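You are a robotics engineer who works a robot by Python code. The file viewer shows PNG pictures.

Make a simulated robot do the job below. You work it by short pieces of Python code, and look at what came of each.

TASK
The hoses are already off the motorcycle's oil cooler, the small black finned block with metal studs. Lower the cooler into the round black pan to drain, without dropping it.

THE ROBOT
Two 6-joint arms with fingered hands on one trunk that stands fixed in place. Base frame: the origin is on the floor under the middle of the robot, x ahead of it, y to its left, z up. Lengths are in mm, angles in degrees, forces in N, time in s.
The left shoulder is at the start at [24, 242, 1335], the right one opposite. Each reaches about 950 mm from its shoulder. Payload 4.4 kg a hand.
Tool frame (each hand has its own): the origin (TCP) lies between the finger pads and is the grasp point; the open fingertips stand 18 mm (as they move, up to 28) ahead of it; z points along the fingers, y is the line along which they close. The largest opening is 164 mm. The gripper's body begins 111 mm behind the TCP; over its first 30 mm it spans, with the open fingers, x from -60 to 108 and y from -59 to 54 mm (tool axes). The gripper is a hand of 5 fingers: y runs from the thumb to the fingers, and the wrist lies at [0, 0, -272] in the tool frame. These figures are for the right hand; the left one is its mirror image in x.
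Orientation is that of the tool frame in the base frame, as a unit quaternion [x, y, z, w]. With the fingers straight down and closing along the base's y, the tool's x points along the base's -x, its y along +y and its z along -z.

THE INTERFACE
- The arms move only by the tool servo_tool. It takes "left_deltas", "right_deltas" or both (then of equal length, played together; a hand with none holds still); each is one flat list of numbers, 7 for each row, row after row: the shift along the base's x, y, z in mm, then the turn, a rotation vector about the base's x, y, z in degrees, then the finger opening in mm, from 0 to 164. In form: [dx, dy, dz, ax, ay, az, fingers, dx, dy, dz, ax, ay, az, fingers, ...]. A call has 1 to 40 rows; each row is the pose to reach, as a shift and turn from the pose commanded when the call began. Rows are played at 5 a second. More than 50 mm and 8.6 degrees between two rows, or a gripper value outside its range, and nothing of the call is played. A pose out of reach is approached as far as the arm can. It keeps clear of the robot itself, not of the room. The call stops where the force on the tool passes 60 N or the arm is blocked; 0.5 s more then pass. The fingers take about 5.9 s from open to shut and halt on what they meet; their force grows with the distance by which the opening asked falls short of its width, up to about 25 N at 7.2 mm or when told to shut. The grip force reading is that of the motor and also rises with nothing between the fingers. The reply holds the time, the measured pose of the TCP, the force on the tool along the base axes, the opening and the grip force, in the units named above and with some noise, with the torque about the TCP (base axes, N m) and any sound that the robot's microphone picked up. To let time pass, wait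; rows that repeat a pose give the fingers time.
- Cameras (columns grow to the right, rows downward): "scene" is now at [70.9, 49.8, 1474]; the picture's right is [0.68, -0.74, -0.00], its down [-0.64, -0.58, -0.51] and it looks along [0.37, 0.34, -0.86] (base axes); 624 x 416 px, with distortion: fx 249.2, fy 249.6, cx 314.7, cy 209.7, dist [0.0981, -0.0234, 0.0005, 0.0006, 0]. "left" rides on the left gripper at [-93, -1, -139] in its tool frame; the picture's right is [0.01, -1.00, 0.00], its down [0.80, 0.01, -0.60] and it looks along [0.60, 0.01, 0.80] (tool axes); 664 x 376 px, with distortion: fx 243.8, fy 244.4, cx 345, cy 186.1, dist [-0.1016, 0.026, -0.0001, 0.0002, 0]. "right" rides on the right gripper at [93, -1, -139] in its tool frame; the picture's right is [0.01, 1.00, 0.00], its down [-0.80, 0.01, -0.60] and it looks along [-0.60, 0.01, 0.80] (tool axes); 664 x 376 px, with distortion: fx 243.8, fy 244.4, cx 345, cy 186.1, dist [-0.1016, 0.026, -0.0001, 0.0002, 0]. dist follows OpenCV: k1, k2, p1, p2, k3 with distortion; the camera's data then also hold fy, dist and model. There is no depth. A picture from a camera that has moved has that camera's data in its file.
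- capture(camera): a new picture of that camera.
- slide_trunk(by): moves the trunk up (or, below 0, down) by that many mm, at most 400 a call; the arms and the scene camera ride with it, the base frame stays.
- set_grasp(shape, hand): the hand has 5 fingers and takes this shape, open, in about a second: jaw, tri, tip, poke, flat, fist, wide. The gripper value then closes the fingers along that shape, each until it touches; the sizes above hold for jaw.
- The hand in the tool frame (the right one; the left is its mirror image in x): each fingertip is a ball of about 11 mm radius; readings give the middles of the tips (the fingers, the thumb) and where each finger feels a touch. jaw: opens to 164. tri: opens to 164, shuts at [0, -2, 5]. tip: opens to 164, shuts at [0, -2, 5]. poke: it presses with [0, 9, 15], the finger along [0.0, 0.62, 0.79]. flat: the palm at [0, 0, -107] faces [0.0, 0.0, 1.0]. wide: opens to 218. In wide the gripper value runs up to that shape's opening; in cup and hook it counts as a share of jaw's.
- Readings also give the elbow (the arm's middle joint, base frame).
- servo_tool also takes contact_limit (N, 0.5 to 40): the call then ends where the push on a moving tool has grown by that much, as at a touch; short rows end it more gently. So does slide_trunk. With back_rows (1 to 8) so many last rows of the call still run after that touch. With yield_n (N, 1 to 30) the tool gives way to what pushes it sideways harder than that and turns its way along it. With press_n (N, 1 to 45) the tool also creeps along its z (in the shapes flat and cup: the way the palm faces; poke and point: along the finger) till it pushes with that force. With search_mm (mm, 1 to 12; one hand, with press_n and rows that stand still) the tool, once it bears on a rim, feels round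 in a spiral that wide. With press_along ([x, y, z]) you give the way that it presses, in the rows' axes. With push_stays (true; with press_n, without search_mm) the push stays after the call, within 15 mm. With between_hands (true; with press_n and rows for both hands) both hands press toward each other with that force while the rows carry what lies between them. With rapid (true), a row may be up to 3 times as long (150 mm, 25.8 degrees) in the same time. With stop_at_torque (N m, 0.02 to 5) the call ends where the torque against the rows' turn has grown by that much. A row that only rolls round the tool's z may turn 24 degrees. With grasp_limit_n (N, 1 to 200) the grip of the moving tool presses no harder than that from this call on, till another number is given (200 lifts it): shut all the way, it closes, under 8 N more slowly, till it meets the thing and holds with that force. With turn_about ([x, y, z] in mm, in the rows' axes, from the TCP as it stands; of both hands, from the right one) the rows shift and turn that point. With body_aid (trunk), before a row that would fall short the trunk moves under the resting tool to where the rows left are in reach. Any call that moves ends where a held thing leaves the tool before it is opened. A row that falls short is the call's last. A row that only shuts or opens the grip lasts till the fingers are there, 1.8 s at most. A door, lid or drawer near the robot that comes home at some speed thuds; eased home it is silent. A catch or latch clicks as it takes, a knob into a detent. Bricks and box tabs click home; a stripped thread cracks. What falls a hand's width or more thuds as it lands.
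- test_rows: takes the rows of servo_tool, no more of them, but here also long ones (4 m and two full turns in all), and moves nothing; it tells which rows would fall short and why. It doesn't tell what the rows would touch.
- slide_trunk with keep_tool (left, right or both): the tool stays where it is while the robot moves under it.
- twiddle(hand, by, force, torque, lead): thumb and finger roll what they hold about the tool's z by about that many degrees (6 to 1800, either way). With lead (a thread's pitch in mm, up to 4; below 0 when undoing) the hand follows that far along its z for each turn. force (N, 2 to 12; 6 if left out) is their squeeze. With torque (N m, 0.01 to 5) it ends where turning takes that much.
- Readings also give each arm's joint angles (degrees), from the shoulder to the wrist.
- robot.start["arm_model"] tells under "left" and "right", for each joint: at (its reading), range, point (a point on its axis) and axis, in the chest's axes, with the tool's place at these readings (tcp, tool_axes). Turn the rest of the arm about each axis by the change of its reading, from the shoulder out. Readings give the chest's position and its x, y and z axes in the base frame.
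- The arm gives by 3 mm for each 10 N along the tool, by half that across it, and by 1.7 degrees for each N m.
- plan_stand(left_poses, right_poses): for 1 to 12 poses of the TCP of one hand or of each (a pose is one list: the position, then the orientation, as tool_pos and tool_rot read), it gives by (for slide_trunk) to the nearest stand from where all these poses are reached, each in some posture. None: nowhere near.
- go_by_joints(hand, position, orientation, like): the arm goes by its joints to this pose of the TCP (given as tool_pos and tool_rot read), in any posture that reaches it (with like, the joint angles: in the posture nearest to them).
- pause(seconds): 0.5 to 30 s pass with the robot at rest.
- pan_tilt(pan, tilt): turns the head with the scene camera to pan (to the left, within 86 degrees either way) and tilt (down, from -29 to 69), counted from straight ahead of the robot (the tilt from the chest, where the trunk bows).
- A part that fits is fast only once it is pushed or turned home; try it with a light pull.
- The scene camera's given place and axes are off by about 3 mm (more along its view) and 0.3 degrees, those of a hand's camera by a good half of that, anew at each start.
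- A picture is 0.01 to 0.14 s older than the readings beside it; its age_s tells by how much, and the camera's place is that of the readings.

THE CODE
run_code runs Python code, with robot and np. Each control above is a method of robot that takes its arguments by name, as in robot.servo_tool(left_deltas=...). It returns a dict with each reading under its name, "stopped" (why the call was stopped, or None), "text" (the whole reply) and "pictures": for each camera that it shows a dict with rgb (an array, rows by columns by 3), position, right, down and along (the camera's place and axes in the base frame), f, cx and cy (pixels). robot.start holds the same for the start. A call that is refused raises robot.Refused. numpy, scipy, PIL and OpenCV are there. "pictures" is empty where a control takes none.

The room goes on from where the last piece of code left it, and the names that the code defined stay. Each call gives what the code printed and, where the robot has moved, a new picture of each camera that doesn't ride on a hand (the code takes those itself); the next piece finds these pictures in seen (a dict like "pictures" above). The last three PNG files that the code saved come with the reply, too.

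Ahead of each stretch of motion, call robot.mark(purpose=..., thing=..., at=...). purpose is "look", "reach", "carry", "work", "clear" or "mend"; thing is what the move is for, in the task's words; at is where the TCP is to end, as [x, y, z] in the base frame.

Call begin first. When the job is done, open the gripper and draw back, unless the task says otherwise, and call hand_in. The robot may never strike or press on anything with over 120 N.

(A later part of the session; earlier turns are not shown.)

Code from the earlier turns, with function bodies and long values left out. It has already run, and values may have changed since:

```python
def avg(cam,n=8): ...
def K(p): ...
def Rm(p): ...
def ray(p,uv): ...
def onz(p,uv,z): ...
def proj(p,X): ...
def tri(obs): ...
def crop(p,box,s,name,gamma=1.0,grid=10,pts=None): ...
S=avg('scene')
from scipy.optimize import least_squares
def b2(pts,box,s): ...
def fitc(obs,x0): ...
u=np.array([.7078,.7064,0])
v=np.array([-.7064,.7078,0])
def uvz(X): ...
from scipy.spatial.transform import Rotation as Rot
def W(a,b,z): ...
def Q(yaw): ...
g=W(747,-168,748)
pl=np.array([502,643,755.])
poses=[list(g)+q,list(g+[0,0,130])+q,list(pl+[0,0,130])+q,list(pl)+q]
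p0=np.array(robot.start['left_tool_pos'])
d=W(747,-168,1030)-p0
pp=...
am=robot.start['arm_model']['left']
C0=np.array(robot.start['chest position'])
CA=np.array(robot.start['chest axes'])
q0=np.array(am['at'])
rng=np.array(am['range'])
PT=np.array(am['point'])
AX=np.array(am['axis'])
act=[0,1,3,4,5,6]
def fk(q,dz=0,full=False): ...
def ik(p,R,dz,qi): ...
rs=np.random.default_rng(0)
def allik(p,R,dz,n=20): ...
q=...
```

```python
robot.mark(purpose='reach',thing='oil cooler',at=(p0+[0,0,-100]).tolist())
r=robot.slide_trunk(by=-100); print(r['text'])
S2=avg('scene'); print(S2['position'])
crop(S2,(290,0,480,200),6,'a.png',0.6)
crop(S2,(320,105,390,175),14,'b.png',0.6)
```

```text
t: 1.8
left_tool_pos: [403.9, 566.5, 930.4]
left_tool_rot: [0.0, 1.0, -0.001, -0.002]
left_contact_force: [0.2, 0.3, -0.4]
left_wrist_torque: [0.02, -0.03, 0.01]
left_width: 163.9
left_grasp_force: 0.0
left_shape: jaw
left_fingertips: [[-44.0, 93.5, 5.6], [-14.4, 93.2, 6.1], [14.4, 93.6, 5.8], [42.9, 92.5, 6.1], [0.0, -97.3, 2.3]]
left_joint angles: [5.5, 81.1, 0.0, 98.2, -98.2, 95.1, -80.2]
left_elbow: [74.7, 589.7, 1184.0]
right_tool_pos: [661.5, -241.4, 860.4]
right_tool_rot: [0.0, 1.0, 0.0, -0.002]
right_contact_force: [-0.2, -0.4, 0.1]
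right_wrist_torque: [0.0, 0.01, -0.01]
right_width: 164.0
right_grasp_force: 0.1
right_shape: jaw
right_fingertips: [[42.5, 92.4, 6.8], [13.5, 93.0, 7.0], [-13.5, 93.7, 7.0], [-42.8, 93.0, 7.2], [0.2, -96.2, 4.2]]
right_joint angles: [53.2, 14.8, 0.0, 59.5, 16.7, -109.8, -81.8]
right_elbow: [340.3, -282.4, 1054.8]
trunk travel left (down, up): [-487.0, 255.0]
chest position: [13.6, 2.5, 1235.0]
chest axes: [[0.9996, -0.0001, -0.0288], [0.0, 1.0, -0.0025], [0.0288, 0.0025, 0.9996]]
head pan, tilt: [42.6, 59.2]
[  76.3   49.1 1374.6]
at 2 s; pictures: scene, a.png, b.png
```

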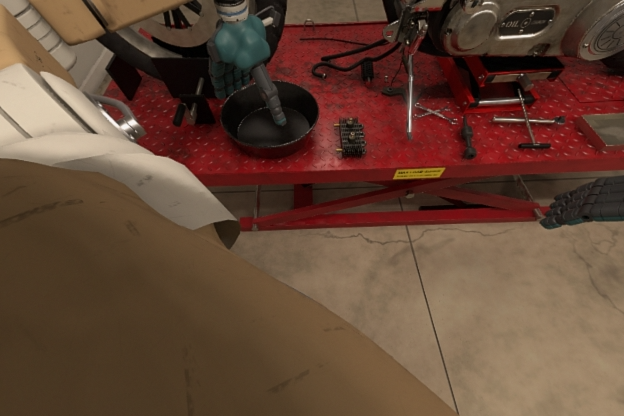

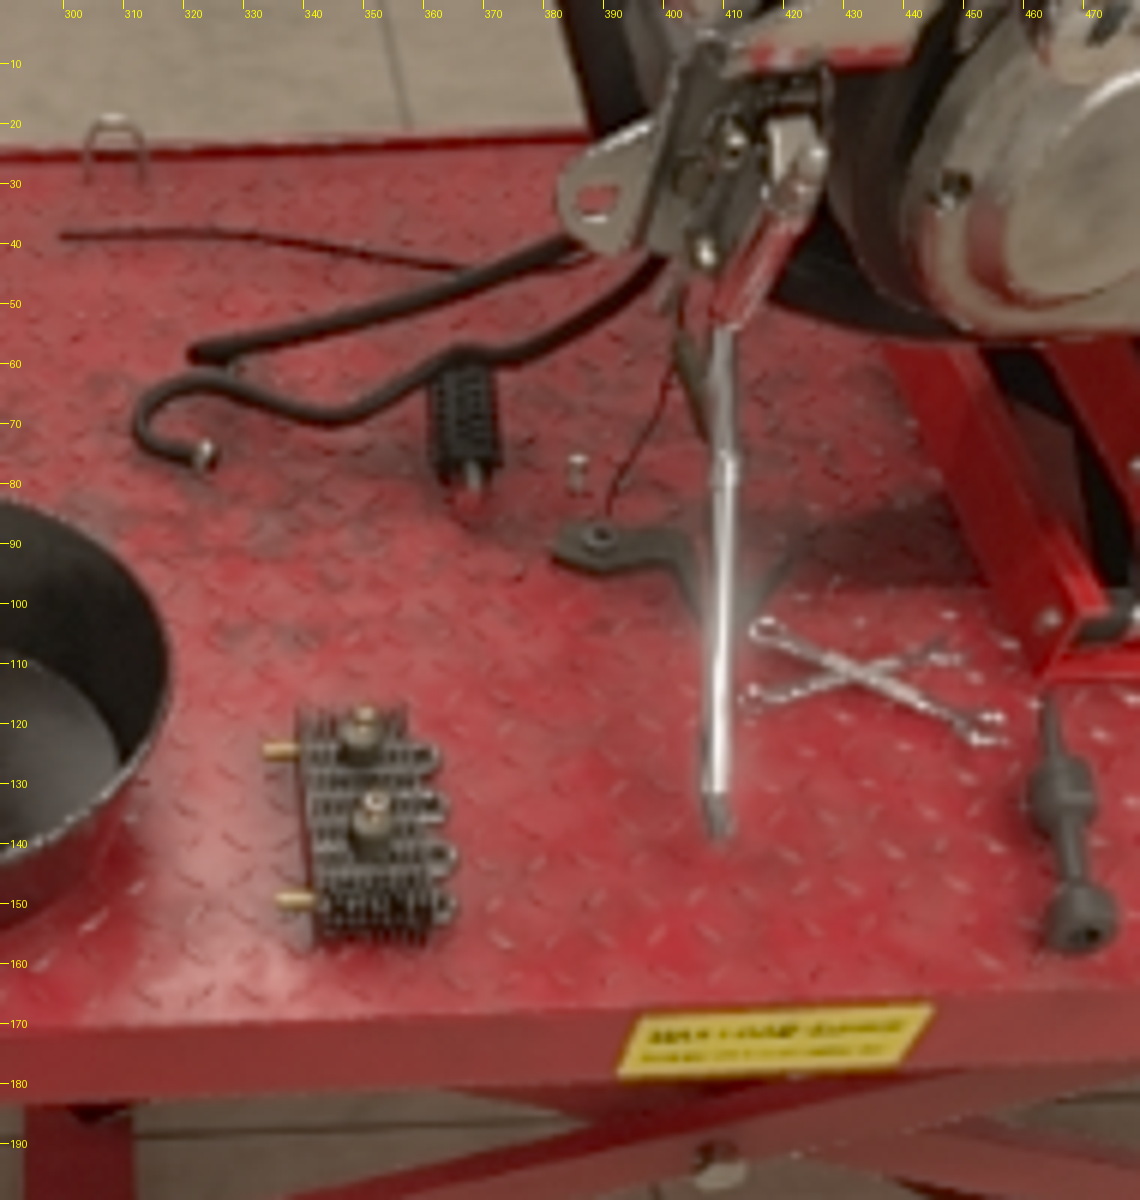

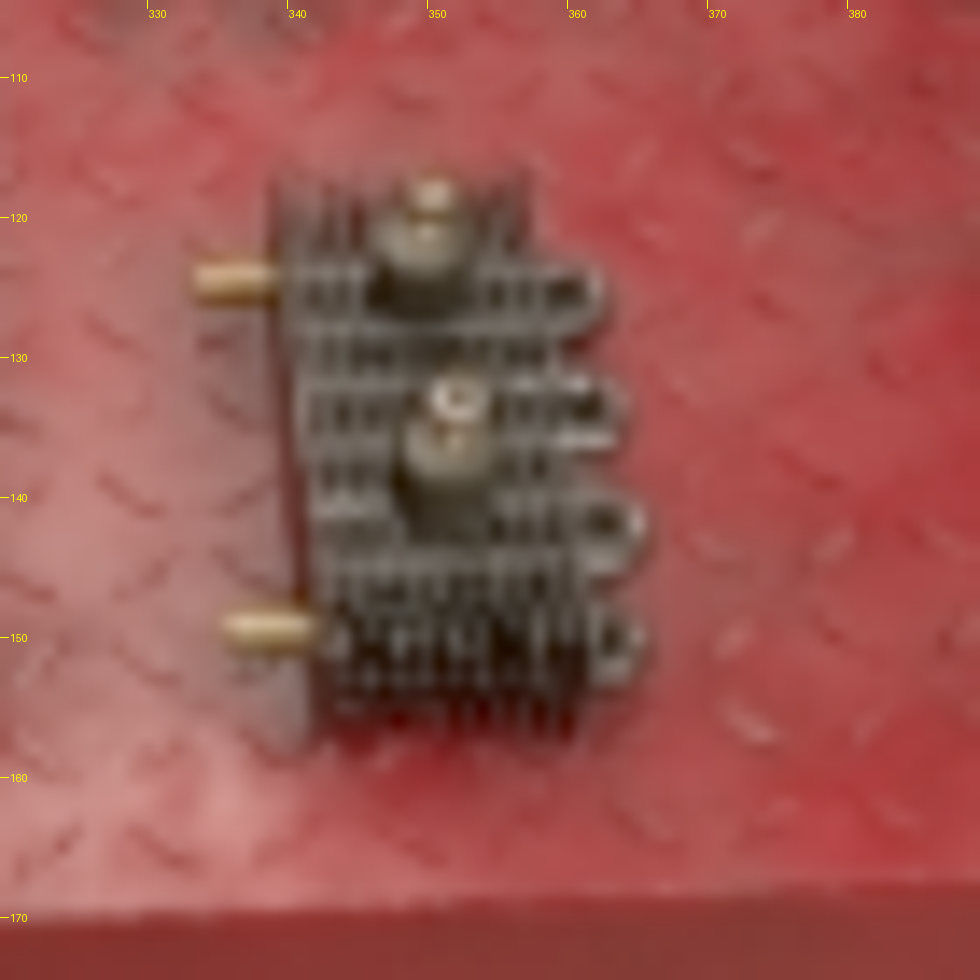

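```python
for k,a,b in [('bracket hole',(381.3,66.8),(389,32.7)),('stud1',(332.5,144),(333.2,124.4)),('stud2',(335,167.5),(335.5,149.3)),('n1',(348,139.7),(350.5,118.3)),('n2',(349.8,153.7),(352.2,132.9)),('bolt',(380.6,97.7),(385.6,76.5))]:
    X,e=tri([(S,a),(S2,b)]);print(k,uvz(X),e)
cur=np.array(r['left_tool_pos'])
tgt=W(745,-170,865)
def sm(t): return t*t*(3-2*t)
rows=[];n=14
for i in range(1,n+1):
    s=sm(i/n); d=(tgt-cur)*s
    rows+=list(d)+[0,0,44*s,164+(135-164)*i/n]
print(robot.test_rows(left_deltas=rows)['text'])
print(robot.test_rows(left_deltas=rows+list(W(745,-170,745)-cur)+[0,0,44,135])['text'])
```

```text
bracket hole [[ 917.  -270.   975.6]] [array([0.3, 0.1]), array([-0.3, -0. ])]
stud1 [[ 812.8 -114.2  744.1]] [array([0.1, 0. ]), array([-0.1,  0. ])]
stud2 [[ 697.1 -114.4  739.4]] [array([-0.2,  0. ]), array([0.2, 0. ])]
n1 [[ 783.5 -167.4  792.3]] [array([0.1, 0. ]), array([-0.1, -0. ])]
n2 [[ 710.7 -165.2  796.2]] [array([-0.1, -0. ]), array([0.1, 0. ])]
bolt [[1096.9 -354.5  730.7]] [array([0.1, 0. ]), array([-0.1, -0. ])]
every row is in reach
left fingertips at the last pose, as now bent (base frame): [[612.0, 503.0, 861.0], [591.0, 483.0, 861.0], [571.0, 463.0, 861.0], [550.0, 443.0, 861.0], [713.0, 336.0, 864.0]]
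every row is in reach
left fingertips at the last pose, as now bent (base frame): [[612.0, 503.0, 741.0], [591.0, 483.0, 741.0], [571.0, 463.0, 741.0], [550.0, 443.0, 741.0], [713.0, 336.0, 744.0]]
at 2 s; pictures: scene
```

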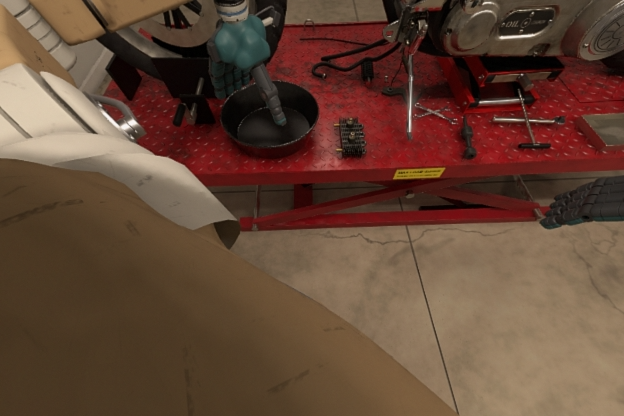

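```python
tgt=W(753,-171,865)
rows=[];n=14
for i in range(1,n+1):
    s=sm(i/n); d=(tgt-cur)*s
    rows+=list(d)+[0,0,44*s,164+(125-164)*i/n]
robot.mark(purpose='reach',thing='oil cooler',at=tgt.tolist())
r=robot.servo_tool(left_deltas=rows)
def show(r):
    print('stopped',r['stopped'])
    print('\n'.join(l for l in r['text'].split('\n') if not l.startswith('right')))
show(r)
L3=avg('left');S3=avg('scene')
crop(L3,(0,0,664,376),2,'a.png',0.6,grid=40)
crop(L3,(260,0,430,170),6,'b.png',0.6)
crop(S3,(260,0,450,200),5,'c.png',0.6)
```

```text
stopped None
t: 4.9
left_tool_pos: [653.4, 412.7, 864.1]
left_tool_rot: [-0.373, 0.928, -0.003, -0.002]
left_contact_force: [0.1, -0.4, 0.0]
left_wrist_torque: [0.01, 0.01, 0.02]
left_width: 124.8
left_grasp_force: 0.0
left_shape: jaw
left_fingertips: [[-43.7, 72.6, 6.8], [-13.8, 73.2, 6.6], [14.1, 72.5, 6.9], [42.8, 73.8, 6.3], [-0.3, -76.0, 4.7]]
left_joint angles: [50.8, 31.4, 0.0, 54.3, -152.5, 105.9, -49.5]
left_elbow: [324.1, 380.4, 1079.1]
left joints allow a turn about the tool's z of: [120.0, -220.0]
trunk travel left (down, up): [-487.0, 255.0]
chest position: [16.7, 1.4, 1235.1]
chest axes: [[0.9995, -0.0001, -0.0311], [0.0, 1.0, -0.0012], [0.0311, 0.0012, 0.9995]]
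head pan, tilt: [42.6, 59.2]
at 5 s; pictures: scene, a.png, b.png, c.png
```

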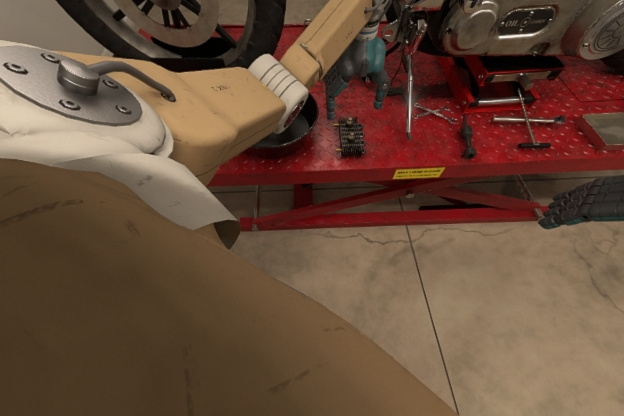

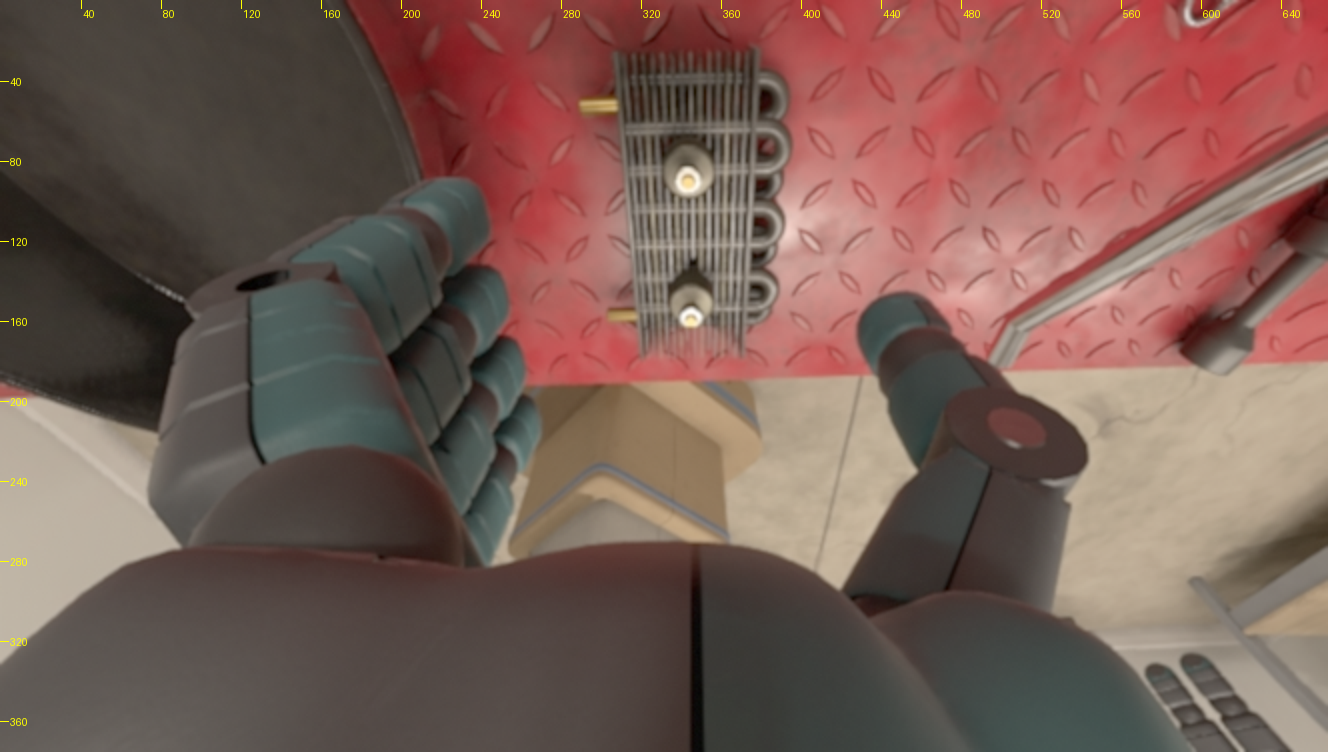

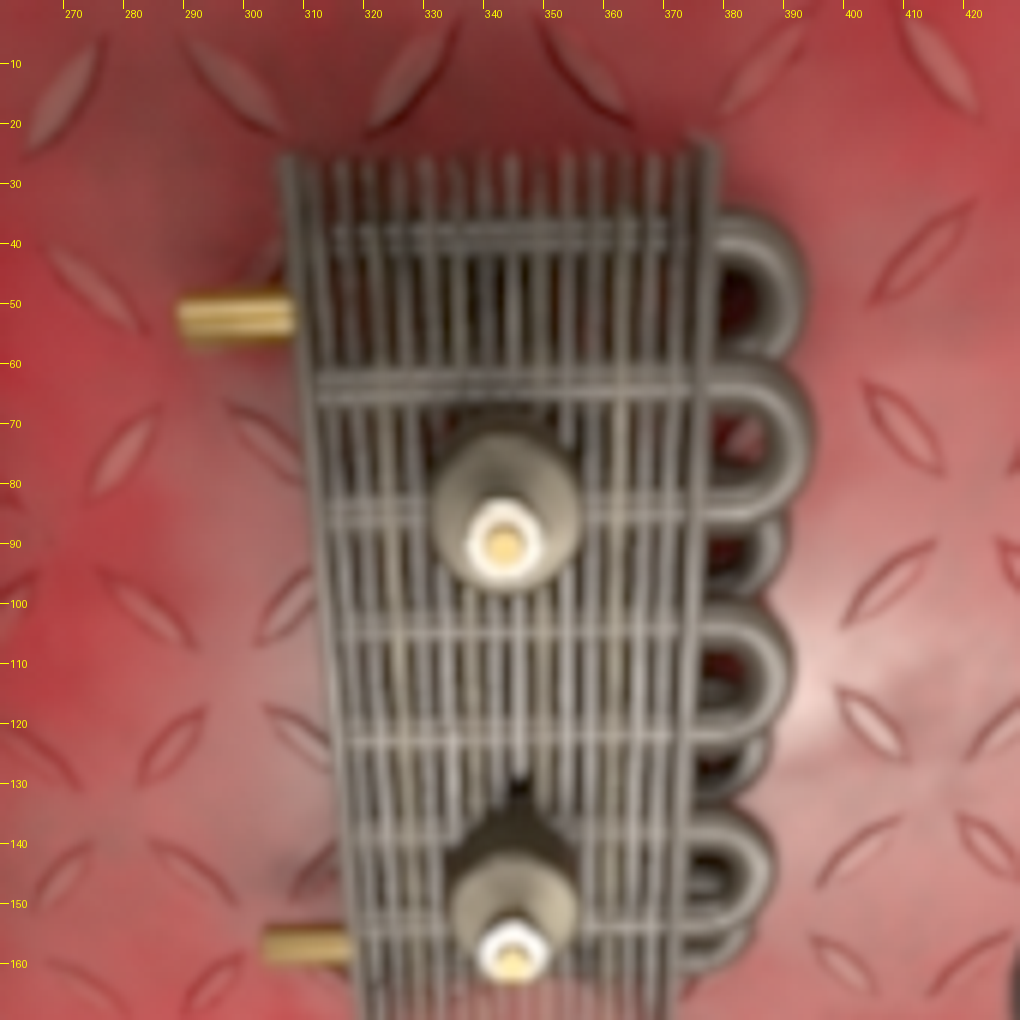

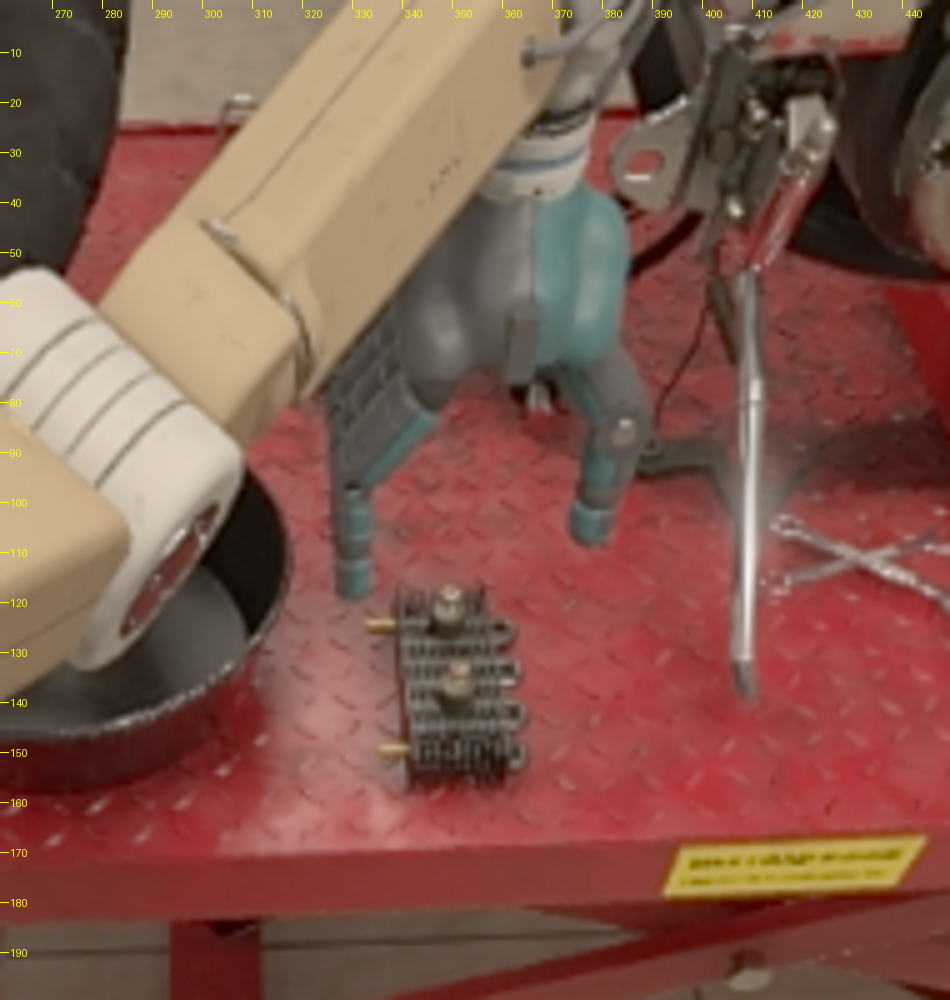

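```python
for k,a,b in [('stud1',(289.3,52.3),(333.2,124.4)),('stud2',(303.3,157),(335.5,149.3)),('n1',(343.5,90.3),(350.5,118.3)),('n2',(345,158.5),(352.2,132.9)),('fl',(307.5,25),(339.2,117)),('fr',(377,22),(356.7,116.5)),('bend1',(395,74),(363,125.3)),('bend2',(392,112.5),(364.3,133.7)),('bend3',(388.7,145.5),(365.7,142)),('kick',(500,181),(409,138.5))]:
    X,e=tri([(L3,a),(S2,b)]);print(k,uvz(X),e)
print(uvz(onz(L3,[(306,25),(311,90),(319.5,176),(379.5,22),(376.5,100),(372,176)],765)))
print('tcp',uvz(np.array(r['left_tool_pos'])))
eL3=[(270,192),(340,190),(420,188),(560,184)]
eS2=[(300,170),(340,168.5),(380,167),(460,164.5)]
for z in (715,720,725,730): print(z,uvz(onz(L3,eL3,z))[:,0],uvz(onz(S2,eS2,z))[:,0])
print('rim',uvz(onz(L3,[(174,3),(195,42),(207,72),(211,88)],808)))
```

```text
stud1 [[ 814.9 -116.3  741.6]] [array([-1.8, -0.4]), array([0.4, 0.1])]
stud2 [[ 696.2 -115.1  740. ]] [array([-1.2, -0.1]), array([0.4, 0.1])]
n1 [[ 788.4 -169.3  788.1]] [array([-0.6, -0.1]), array([0.2, 0. ])]
n2 [[ 720.1 -168.   787.4]] [array([-0.9, -0.1]), array([0.3, 0. ])]
fl [[ 837.7 -138.6  754. ]] [array([-1.5, -0.3]), array([0.3, 0.1])]
fr [[ 837.7 -200.9  753.6]] [array([ 0., -0.]), array([-0.,  0.])]
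bend1 [[ 793.  -219.1  752.4]] [array([-1. , -0.1]), array([ 0.3, -0. ])]
bend2 [[ 753.5 -219.   750.8]] [array([-1.2, -0.2]), array([ 0.4, -0.1])]
bend3 [[ 714.2 -218.3  750.8]] [array([-0.9, -0.1]), array([ 0.3, -0. ])]
kick [[ 685.  -344.7  786.5]] [array([-0., -0.]), array([ 0., -0.])]
[[ 837.9 -140.   765. ]
 [ 783.4 -138.6  765. ]
 [ 683.8 -137.6  765. ]
 [ 838.1 -201.7  765. ]
 [ 771.6 -201.4  765. ]
 [ 681.6 -199.8  765. ]]
tcp [[ 754.  -169.5  864.1]]
715 [622.9 623.  622.4 622. ] [632.7 633.2 633.  628.5]
720 [626.8 626.9 626.3 625.9] [628.6 629.1 628.8 624.4]
725 [630.7 630.8 630.3 629.8] [624.5 625.  624.7 620.3]
730 [634.6 634.7 634.2 633.7] [620.3 620.8 620.6 616.2]
rim [[858.6 -57.9 808. ]
 [834.3 -63.9 808. ]
 [813.3 -66.  808. ]
 [801.2 -65.1 808. ]]
at 5 s; pictures: none, as the robot has not moved
```

```python
cur=np.array(r['left_tool_pos'])
tgt=W(755.3,-176.5,747)
rows=[];n=9
for i in range(1,n+1):
    s=sm(i/n); sx=sm(min(1,i/(n-3))); d=(tgt-cur)*np.array([sx,sx,s])
    rows+=list(d)+[0,0,0.3*s,125+(108-125)*i/n]
robot.mark(purpose='reach',thing='oil cooler',at=tgt.tolist())
r=robot.servo_tool(left_deltas=rows); show(r); print(uvz(np.array(r['left_tool_pos'])))
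L4=avg('left',4);S4=avg('scene',4)
crop(L4,(0,0,664,376),2,'a.png',0.6,grid=40)
crop(S4,(280,60,430,200),6,'c.png',0.6)
```

```text
stopped None
t: 7.2
left_tool_pos: [661.0, 407.6, 764.6]
left_tool_rot: [-0.376, 0.926, 0.027, -0.011]
left_contact_force: [-0.3, 1.0, 30.6]
left_wrist_torque: [1.35, 1.7, 0.03]
left_width: 108.3
left_grasp_force: 0.1
left_shape: jaw
left_fingertips: [[-43.6, 68.0, 5.8], [-14.3, 67.5, 5.7], [14.5, 67.2, 6.5], [42.9, 68.1, 5.9], [-0.9, -66.1, 3.9]]
left_touch: [-, [-15.7, 72.7, 16.0], [14.1, 69.8, 16.9], [43.4, 70.6, 16.3], -]
left_joint angles: [56.0, 25.6, 0.0, 29.1, -160.6, 88.1, -54.1]
left_elbow: [347.4, 338.7, 1089.8]
left joints allow a turn about the tool's z of: [110.0, -220.0]
trunk travel left (down, up): [-487.0, 255.0]
chest position: [12.9, -1.1, 1235.8]
chest axes: [[0.9996, 0.0, -0.0282], [0.0, 1.0, 0.0013], [0.0282, -0.0013, 0.9996]]
head pan, tilt: [42.6, 59.2]
[[ 755.8 -178.4  764.6]]
at 7 s; pictures: scene, a.png, c.png
```

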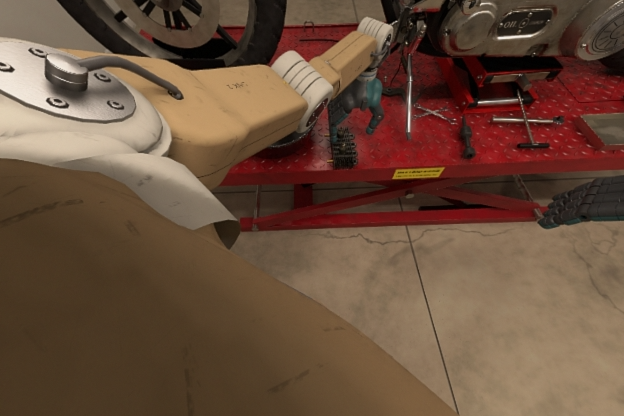

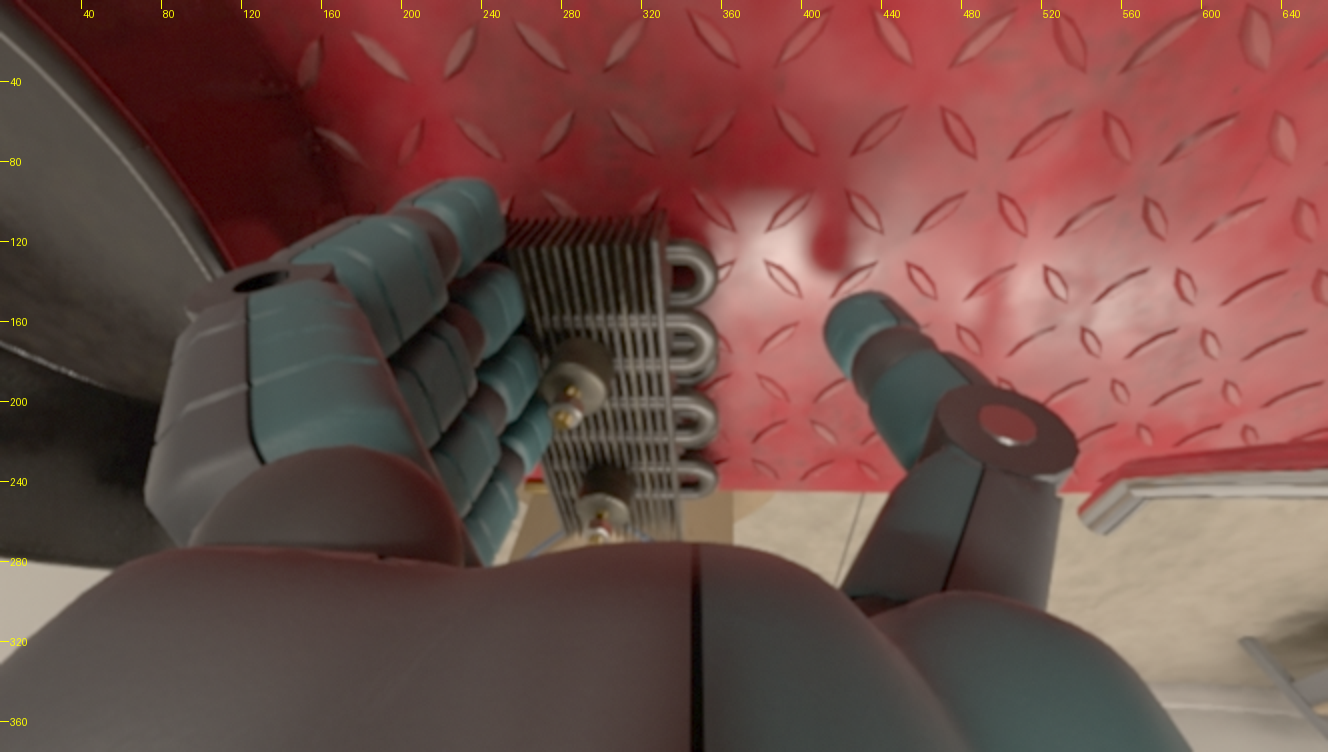

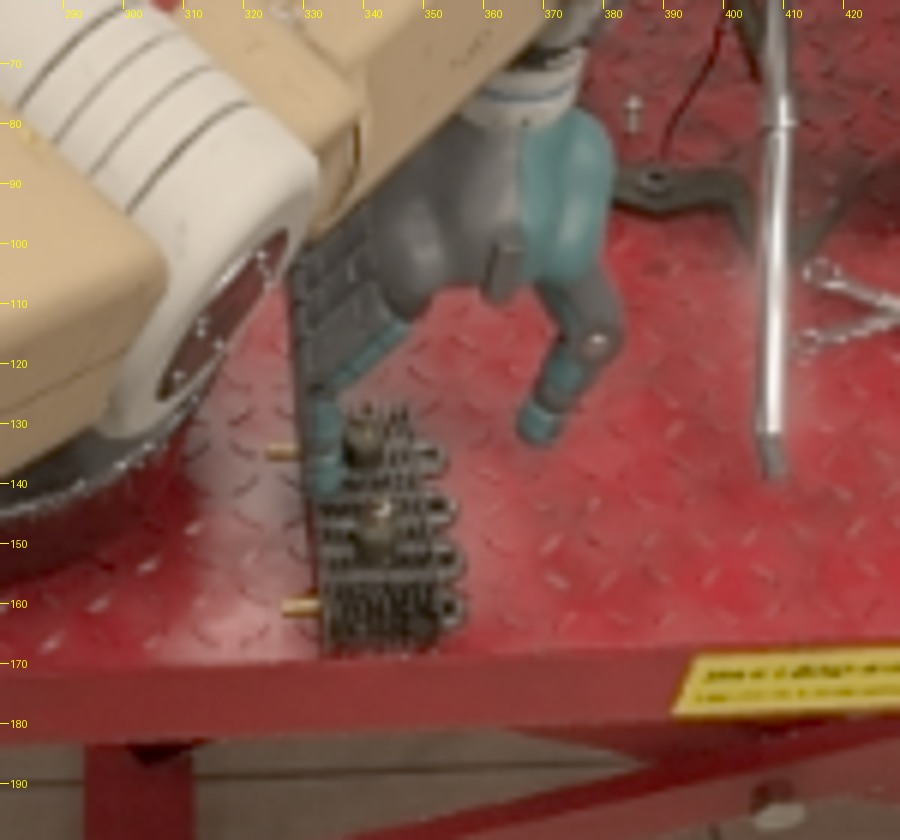

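```python
robot.mark(purpose='mend',thing='oil cooler',at=(tgt+[0,0,42]).tolist())
rows=[];n=4
for i in range(1,n+1): rows+=[0,0,42*sm(i/n),0,0,0,108]
r=robot.servo_tool(left_deltas=rows); show(r); print(uvz(np.array(r['left_tool_pos'])))
L5=avg('left',4);S5=avg('scene',6)
crop(L5,(0,0,664,376),2,'a.png',0.6,grid=40)
crop(L5,(220,70,400,280),5,'b.png',0.6)
crop(S5,(310,110,380,180),14,'c.png',0.6)
```

```text
stopped None
t: 8.6
left_tool_pos: [659.8, 407.1, 788.2]
left_tool_rot: [-0.375, 0.927, -0.003, -0.003]
left_contact_force: [1.3, -0.5, -0.1]
left_wrist_torque: [-0.03, 0.0, 0.04]
left_width: 108.3
left_grasp_force: 0.0
left_shape: jaw
left_fingertips: [[-42.7, 64.9, 6.7], [-14.0, 64.9, 7.4], [14.1, 64.5, 7.6], [43.1, 65.7, 6.8], [0.3, -68.2, 2.9]]
left_joint angles: [51.1, 27.8, 0.0, 42.2, -155.8, 94.3, -52.3]
left_elbow: [329.6, 359.2, 1069.3]
left joints allow a turn about the tool's z of: [120.0, -220.0]
trunk travel left (down, up): [-487.0, 255.0]
chest position: [15.3, 1.3, 1235.9]
chest axes: [[0.9995, -0.0001, -0.0314], [0.0, 1.0, -0.0011], [0.0314, 0.0011, 0.9995]]
head pan, tilt: [42.6, 59.2]
[[ 754.6 -177.9  788.2]]
at 9 s; pictures: scene, a.png, b.png, c.png
```

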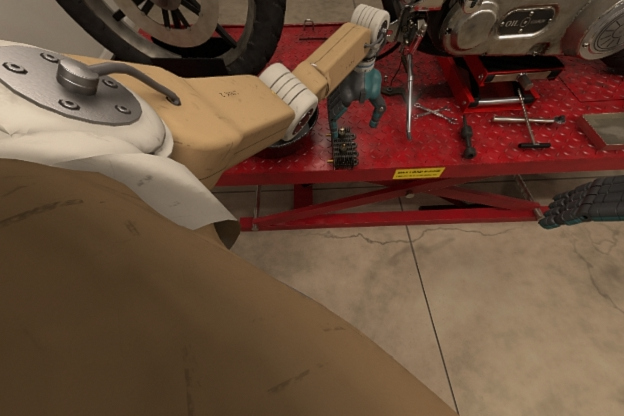

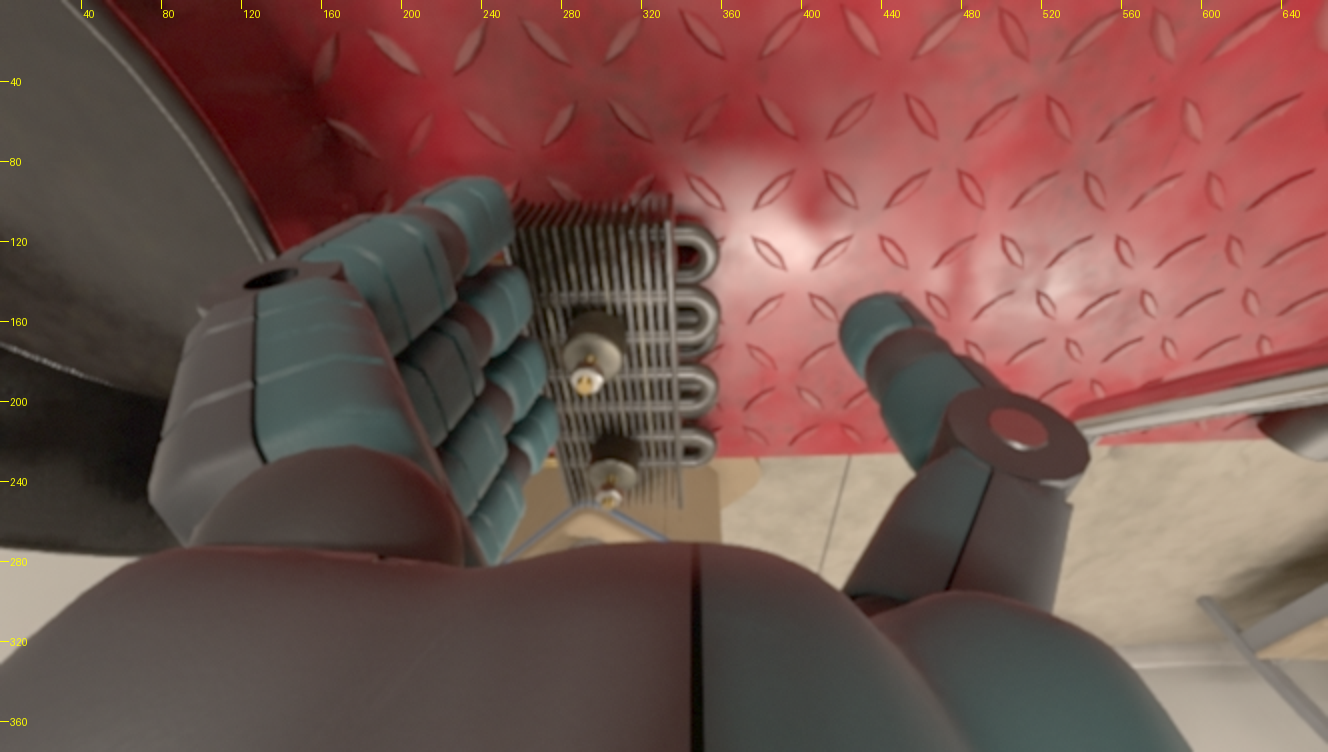

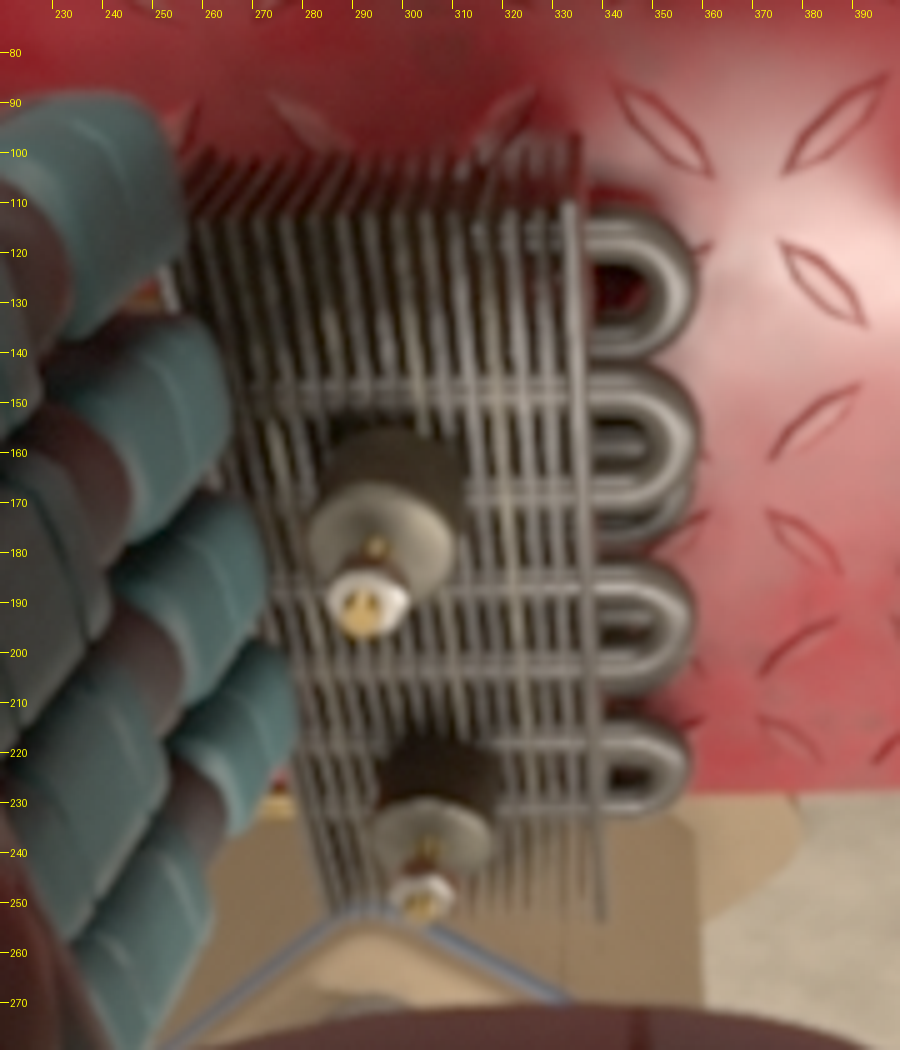

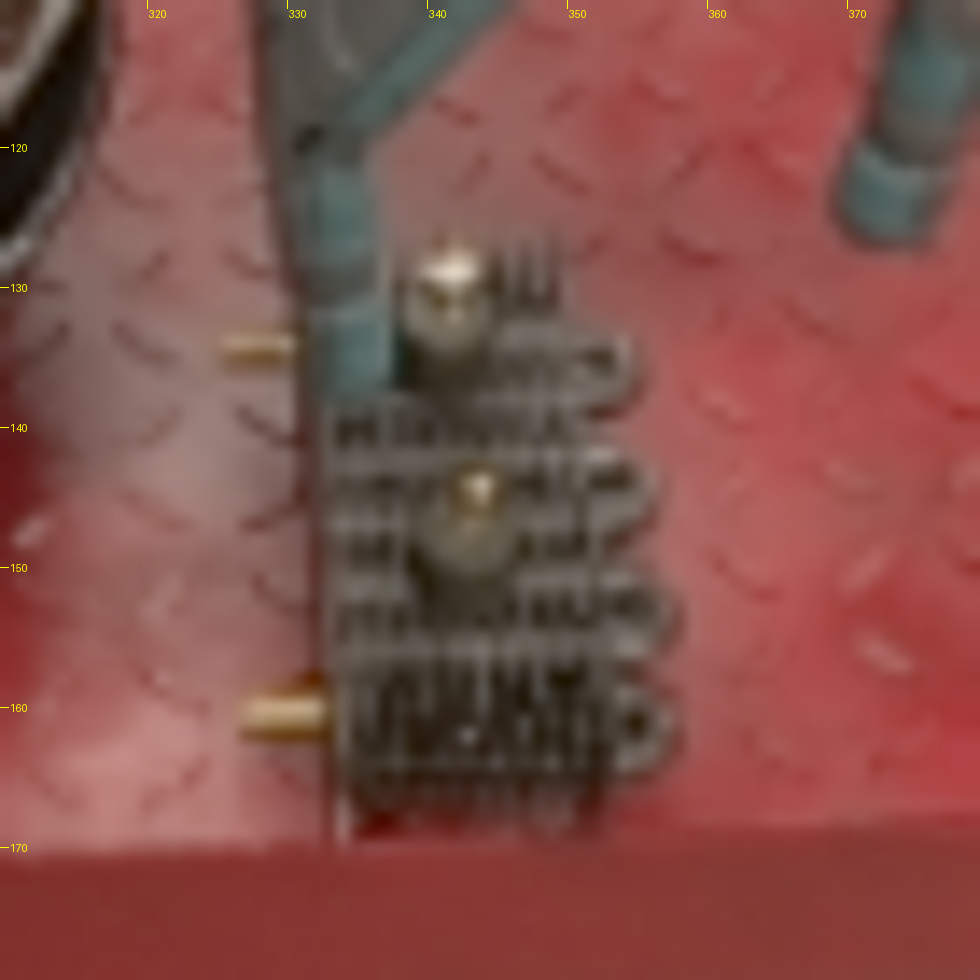

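```python
for k,a,b in [('n1',(292.5,190.5),(341.7,128.7)),('n2',(304,249),(343.7,144.2)),('fr',(333.5,110),(348.8,126.8)),('bend1',(360,158),(355.3,135.8)),('bend2',(359,195),(356.5,144.8)),('bend3',(358.3,223.5),(358,153.2))]:
    X,e=tri([(L5,a),(S5,b)]);print(k,uvz(X),e)
print('studs scene now',uvz(onz(S5,[(325.3,134.4),(326.7,160.5)],741)),'before',uvz(onz(S2,[(333.2,124.4),(335.5,149.3)],741)))
print('stud hand',uvz(onz(L5,[(275,230.5)],741)))
print('plates',uvz(onz(L5,[(333.5,110),(336.5,180),(339.8,253),(252.5,124),(279.5,222),(287,251)],754)))
th=np.linspace(0,2*np.pi,90)
ring=lambda c,rad,z: np.c_[c[0]+rad*np.cos(th),c[1]+rad*np.sin(th),np.full(len(th),z)]
crop(S5,(200,60,420,200),5,'a.png',0.6,pts=proj(S5,ring((502.5,644.3),160.3,808.6)))
crop(S3,(200,60,420,200),5,'b.png',0.6,pts=proj(S3,ring((502.5,644.3),160.3,808.6)))
print('rim',uvz(onz(L5,[(33,2),(75,42),(105,80),(133,127)],808)))
```

```text
n1 [[ 741.2 -138.3  786.4]] [array([-2.3, -0.3]), array([0.5, 0.1])]
n2 [[ 672.8 -138.   785.5]] [array([-1.2, -0.1]), array([0.4, 0.1])]
fr [[ 787.7 -170.3  752. ]] [array([-1.5, -0.2]), array([0.3, 0. ])]
bend1 [[ 745.3 -189.4  749.8]] [array([-2.1, -0.3]), array([ 0.5, -0. ])]
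bend2 [[ 704.6 -188.8  748.6]] [array([-1.9, -0.3]), array([ 0.5, -0. ])]
bend3 [[ 666.7 -188.8  748.8]] [array([-1.3, -0.2]), array([ 0.4, -0. ])]
studs scene now [[767.1 -85.1 741. ]
 [647.3 -82.5 741. ]] before [[ 816.3 -114.8  741. ]
 [ 695.7 -113.6  741. ]]
stud hand [[649.5 -97.5 741. ]]
plates [[ 788.1 -171.5  754. ]
 [ 726.  -170.6  754. ]
 [ 624.9 -169.2  754. ]
 [ 779.9 -109.8  754. ]
 [ 675.9 -110.6  754. ]
 [ 629.7 -109.9  754. ]]
rim [[858.  -54.3 808. ]
 [844.9 -59.9 808. ]
 [828.7 -63.3 808. ]
 [804.  -64.4 808. ]]
at 9 s; pictures: a.png, b.png
```

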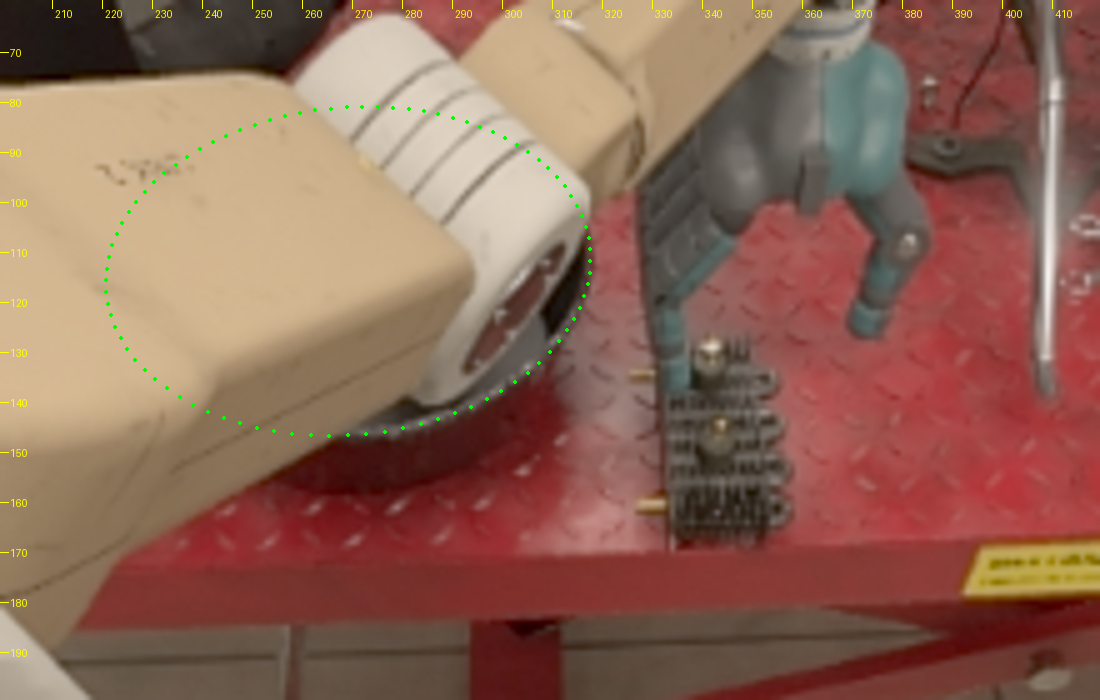

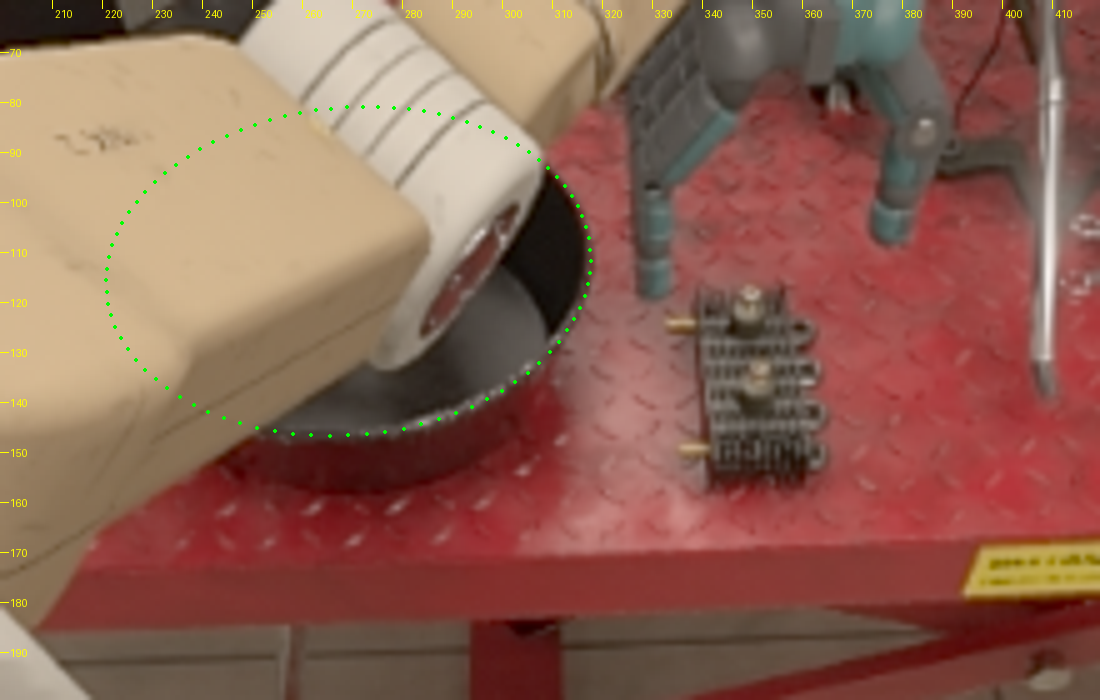

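```python
Rt=Rot.from_quat(r['left_tool_rot']).as_matrix(); pt=np.array(r['left_tool_pos'])
o=Rt.T@(L5['position']-pt)
for px in [(100,160),(105,150),(140,128),(90,175),(75,240),(180,108)]:
    d=Rt.T@ray(L5,px)[0]
    print(px,[ (o+d*(x-o[0])/d[0]).round().tolist() for x in (-57,-50,-43)])
o=Rt.T@(S5['position']-pt)
for px in [(328,110),(329,120),(330,127),(327,100)]:
    d=Rt.T@ray(S5,px)[0]
    print('S',px,[ (o+d*(x-o[0])/d[0]).round().tolist() for x in (-50,0,50)])
```

```text
(100, 160) [[-57.0, 81.0, -73.0], [-50.0, 97.0, -60.0], [-43.0, 113.0, -48.0]]
(105, 150) [[-57.0, 86.0, -66.0], [-50.0, 102.0, -52.0], [-43.0, 119.0, -38.0]]
(140, 128) [[-57.0, 86.0, -46.0], [-50.0, 103.0, -29.0], [-43.0, 119.0, -11.0]]
(90, 175) [[-57.0, 76.0, -82.0], [-50.0, 91.0, -71.0], [-43.0, 106.0, -61.0]]
(75, 240) [[-57.0, 56.0, -107.0], [-50.0, 68.0, -102.0], [-43.0, 79.0, -96.0]]
(180, 108) [[-57.0, 81.0, -22.0], [-50.0, 97.0, -0.0], [-43.0, 113.0, 22.0]]
S (328, 110) [[-50.0, 84.0, -22.0], [-0.0, 88.0, -61.0], [50.0, 92.0, -100.0]]
S (329, 120) [[-50.0, 79.0, 18.0], [0.0, 84.0, -23.0], [50.0, 88.0, -65.0]]
S (330, 127) [[-50.0, 74.0, 49.0], [0.0, 79.0, 5.0], [50.0, 84.0, -39.0]]
S (327, 100) [[-50.0, 89.0, -59.0], [0.0, 93.0, -95.0], [50.0, 97.0, -132.0]]
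at 9 s; pictures: none, as the robot has not moved
```

```python
cur=np.array(r['left_tool_pos'])
tgt=W(707.5,-149.5,746)
lean=u*4.0   # about +u: v -> +z, z -> -v
rows=[];n=12
for i in range(1,n+1):
    sx=sm(min(1,i/8)); sz=sm(max(0,(i-5)/7)); d=(tgt-cur)*np.array([sx,sx,sz])
    rows+=list(d)+list(lean*sx)+[108+8*min(1,i/2)]
robot.mark(purpose='reach',thing='oil cooler',at=tgt.tolist())
r=robot.servo_tool(left_deltas=rows,contact_limit=6); show(r); print(uvz(np.array(r['left_tool_pos'])))
L6=avg('left',4);S6=avg('scene',4)
crop(L6,(0,0,664,376),2,'a.png',0.6,grid=40)
crop(S6,(280,80,400,190),8,'c.png',0.6)
```

```text
stopped None
t: 13.4
left_tool_pos: [604.9, 394.6, 747.6]
left_tool_rot: [-0.375, 0.926, 0.032, -0.014]
left_contact_force: [0.5, -0.4, -0.2]
left_wrist_torque: [-0.01, 0.0, -0.02]
left_width: 117.2
left_grasp_force: 0.1
left_shape: jaw
left_fingertips: [[-42.8, 68.5, 6.9], [-14.1, 68.4, 7.4], [13.8, 68.6, 6.8], [42.6, 68.5, 6.9], [0.4, -71.6, 4.2]]
left_joint angles: [39.8, 24.8, 0.0, 58.4, -159.7, 100.2, -47.8]
left_elbow: [281.5, 360.3, 1011.5]
left joints allow a turn about the tool's z of: [120.0, -220.0]
trunk travel left (down, up): [-487.0, 255.0]
chest position: [16.0, 0.6, 1235.4]
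chest axes: [[0.9995, 0.0, -0.0307], [0.0, 1.0, -0.001], [0.0307, 0.001, 0.9995]]
head pan, tilt: [42.6, 59.2]
[[ 706.9 -148.   747.6]]
at 13 s; pictures: scene, a.png, c.png
```

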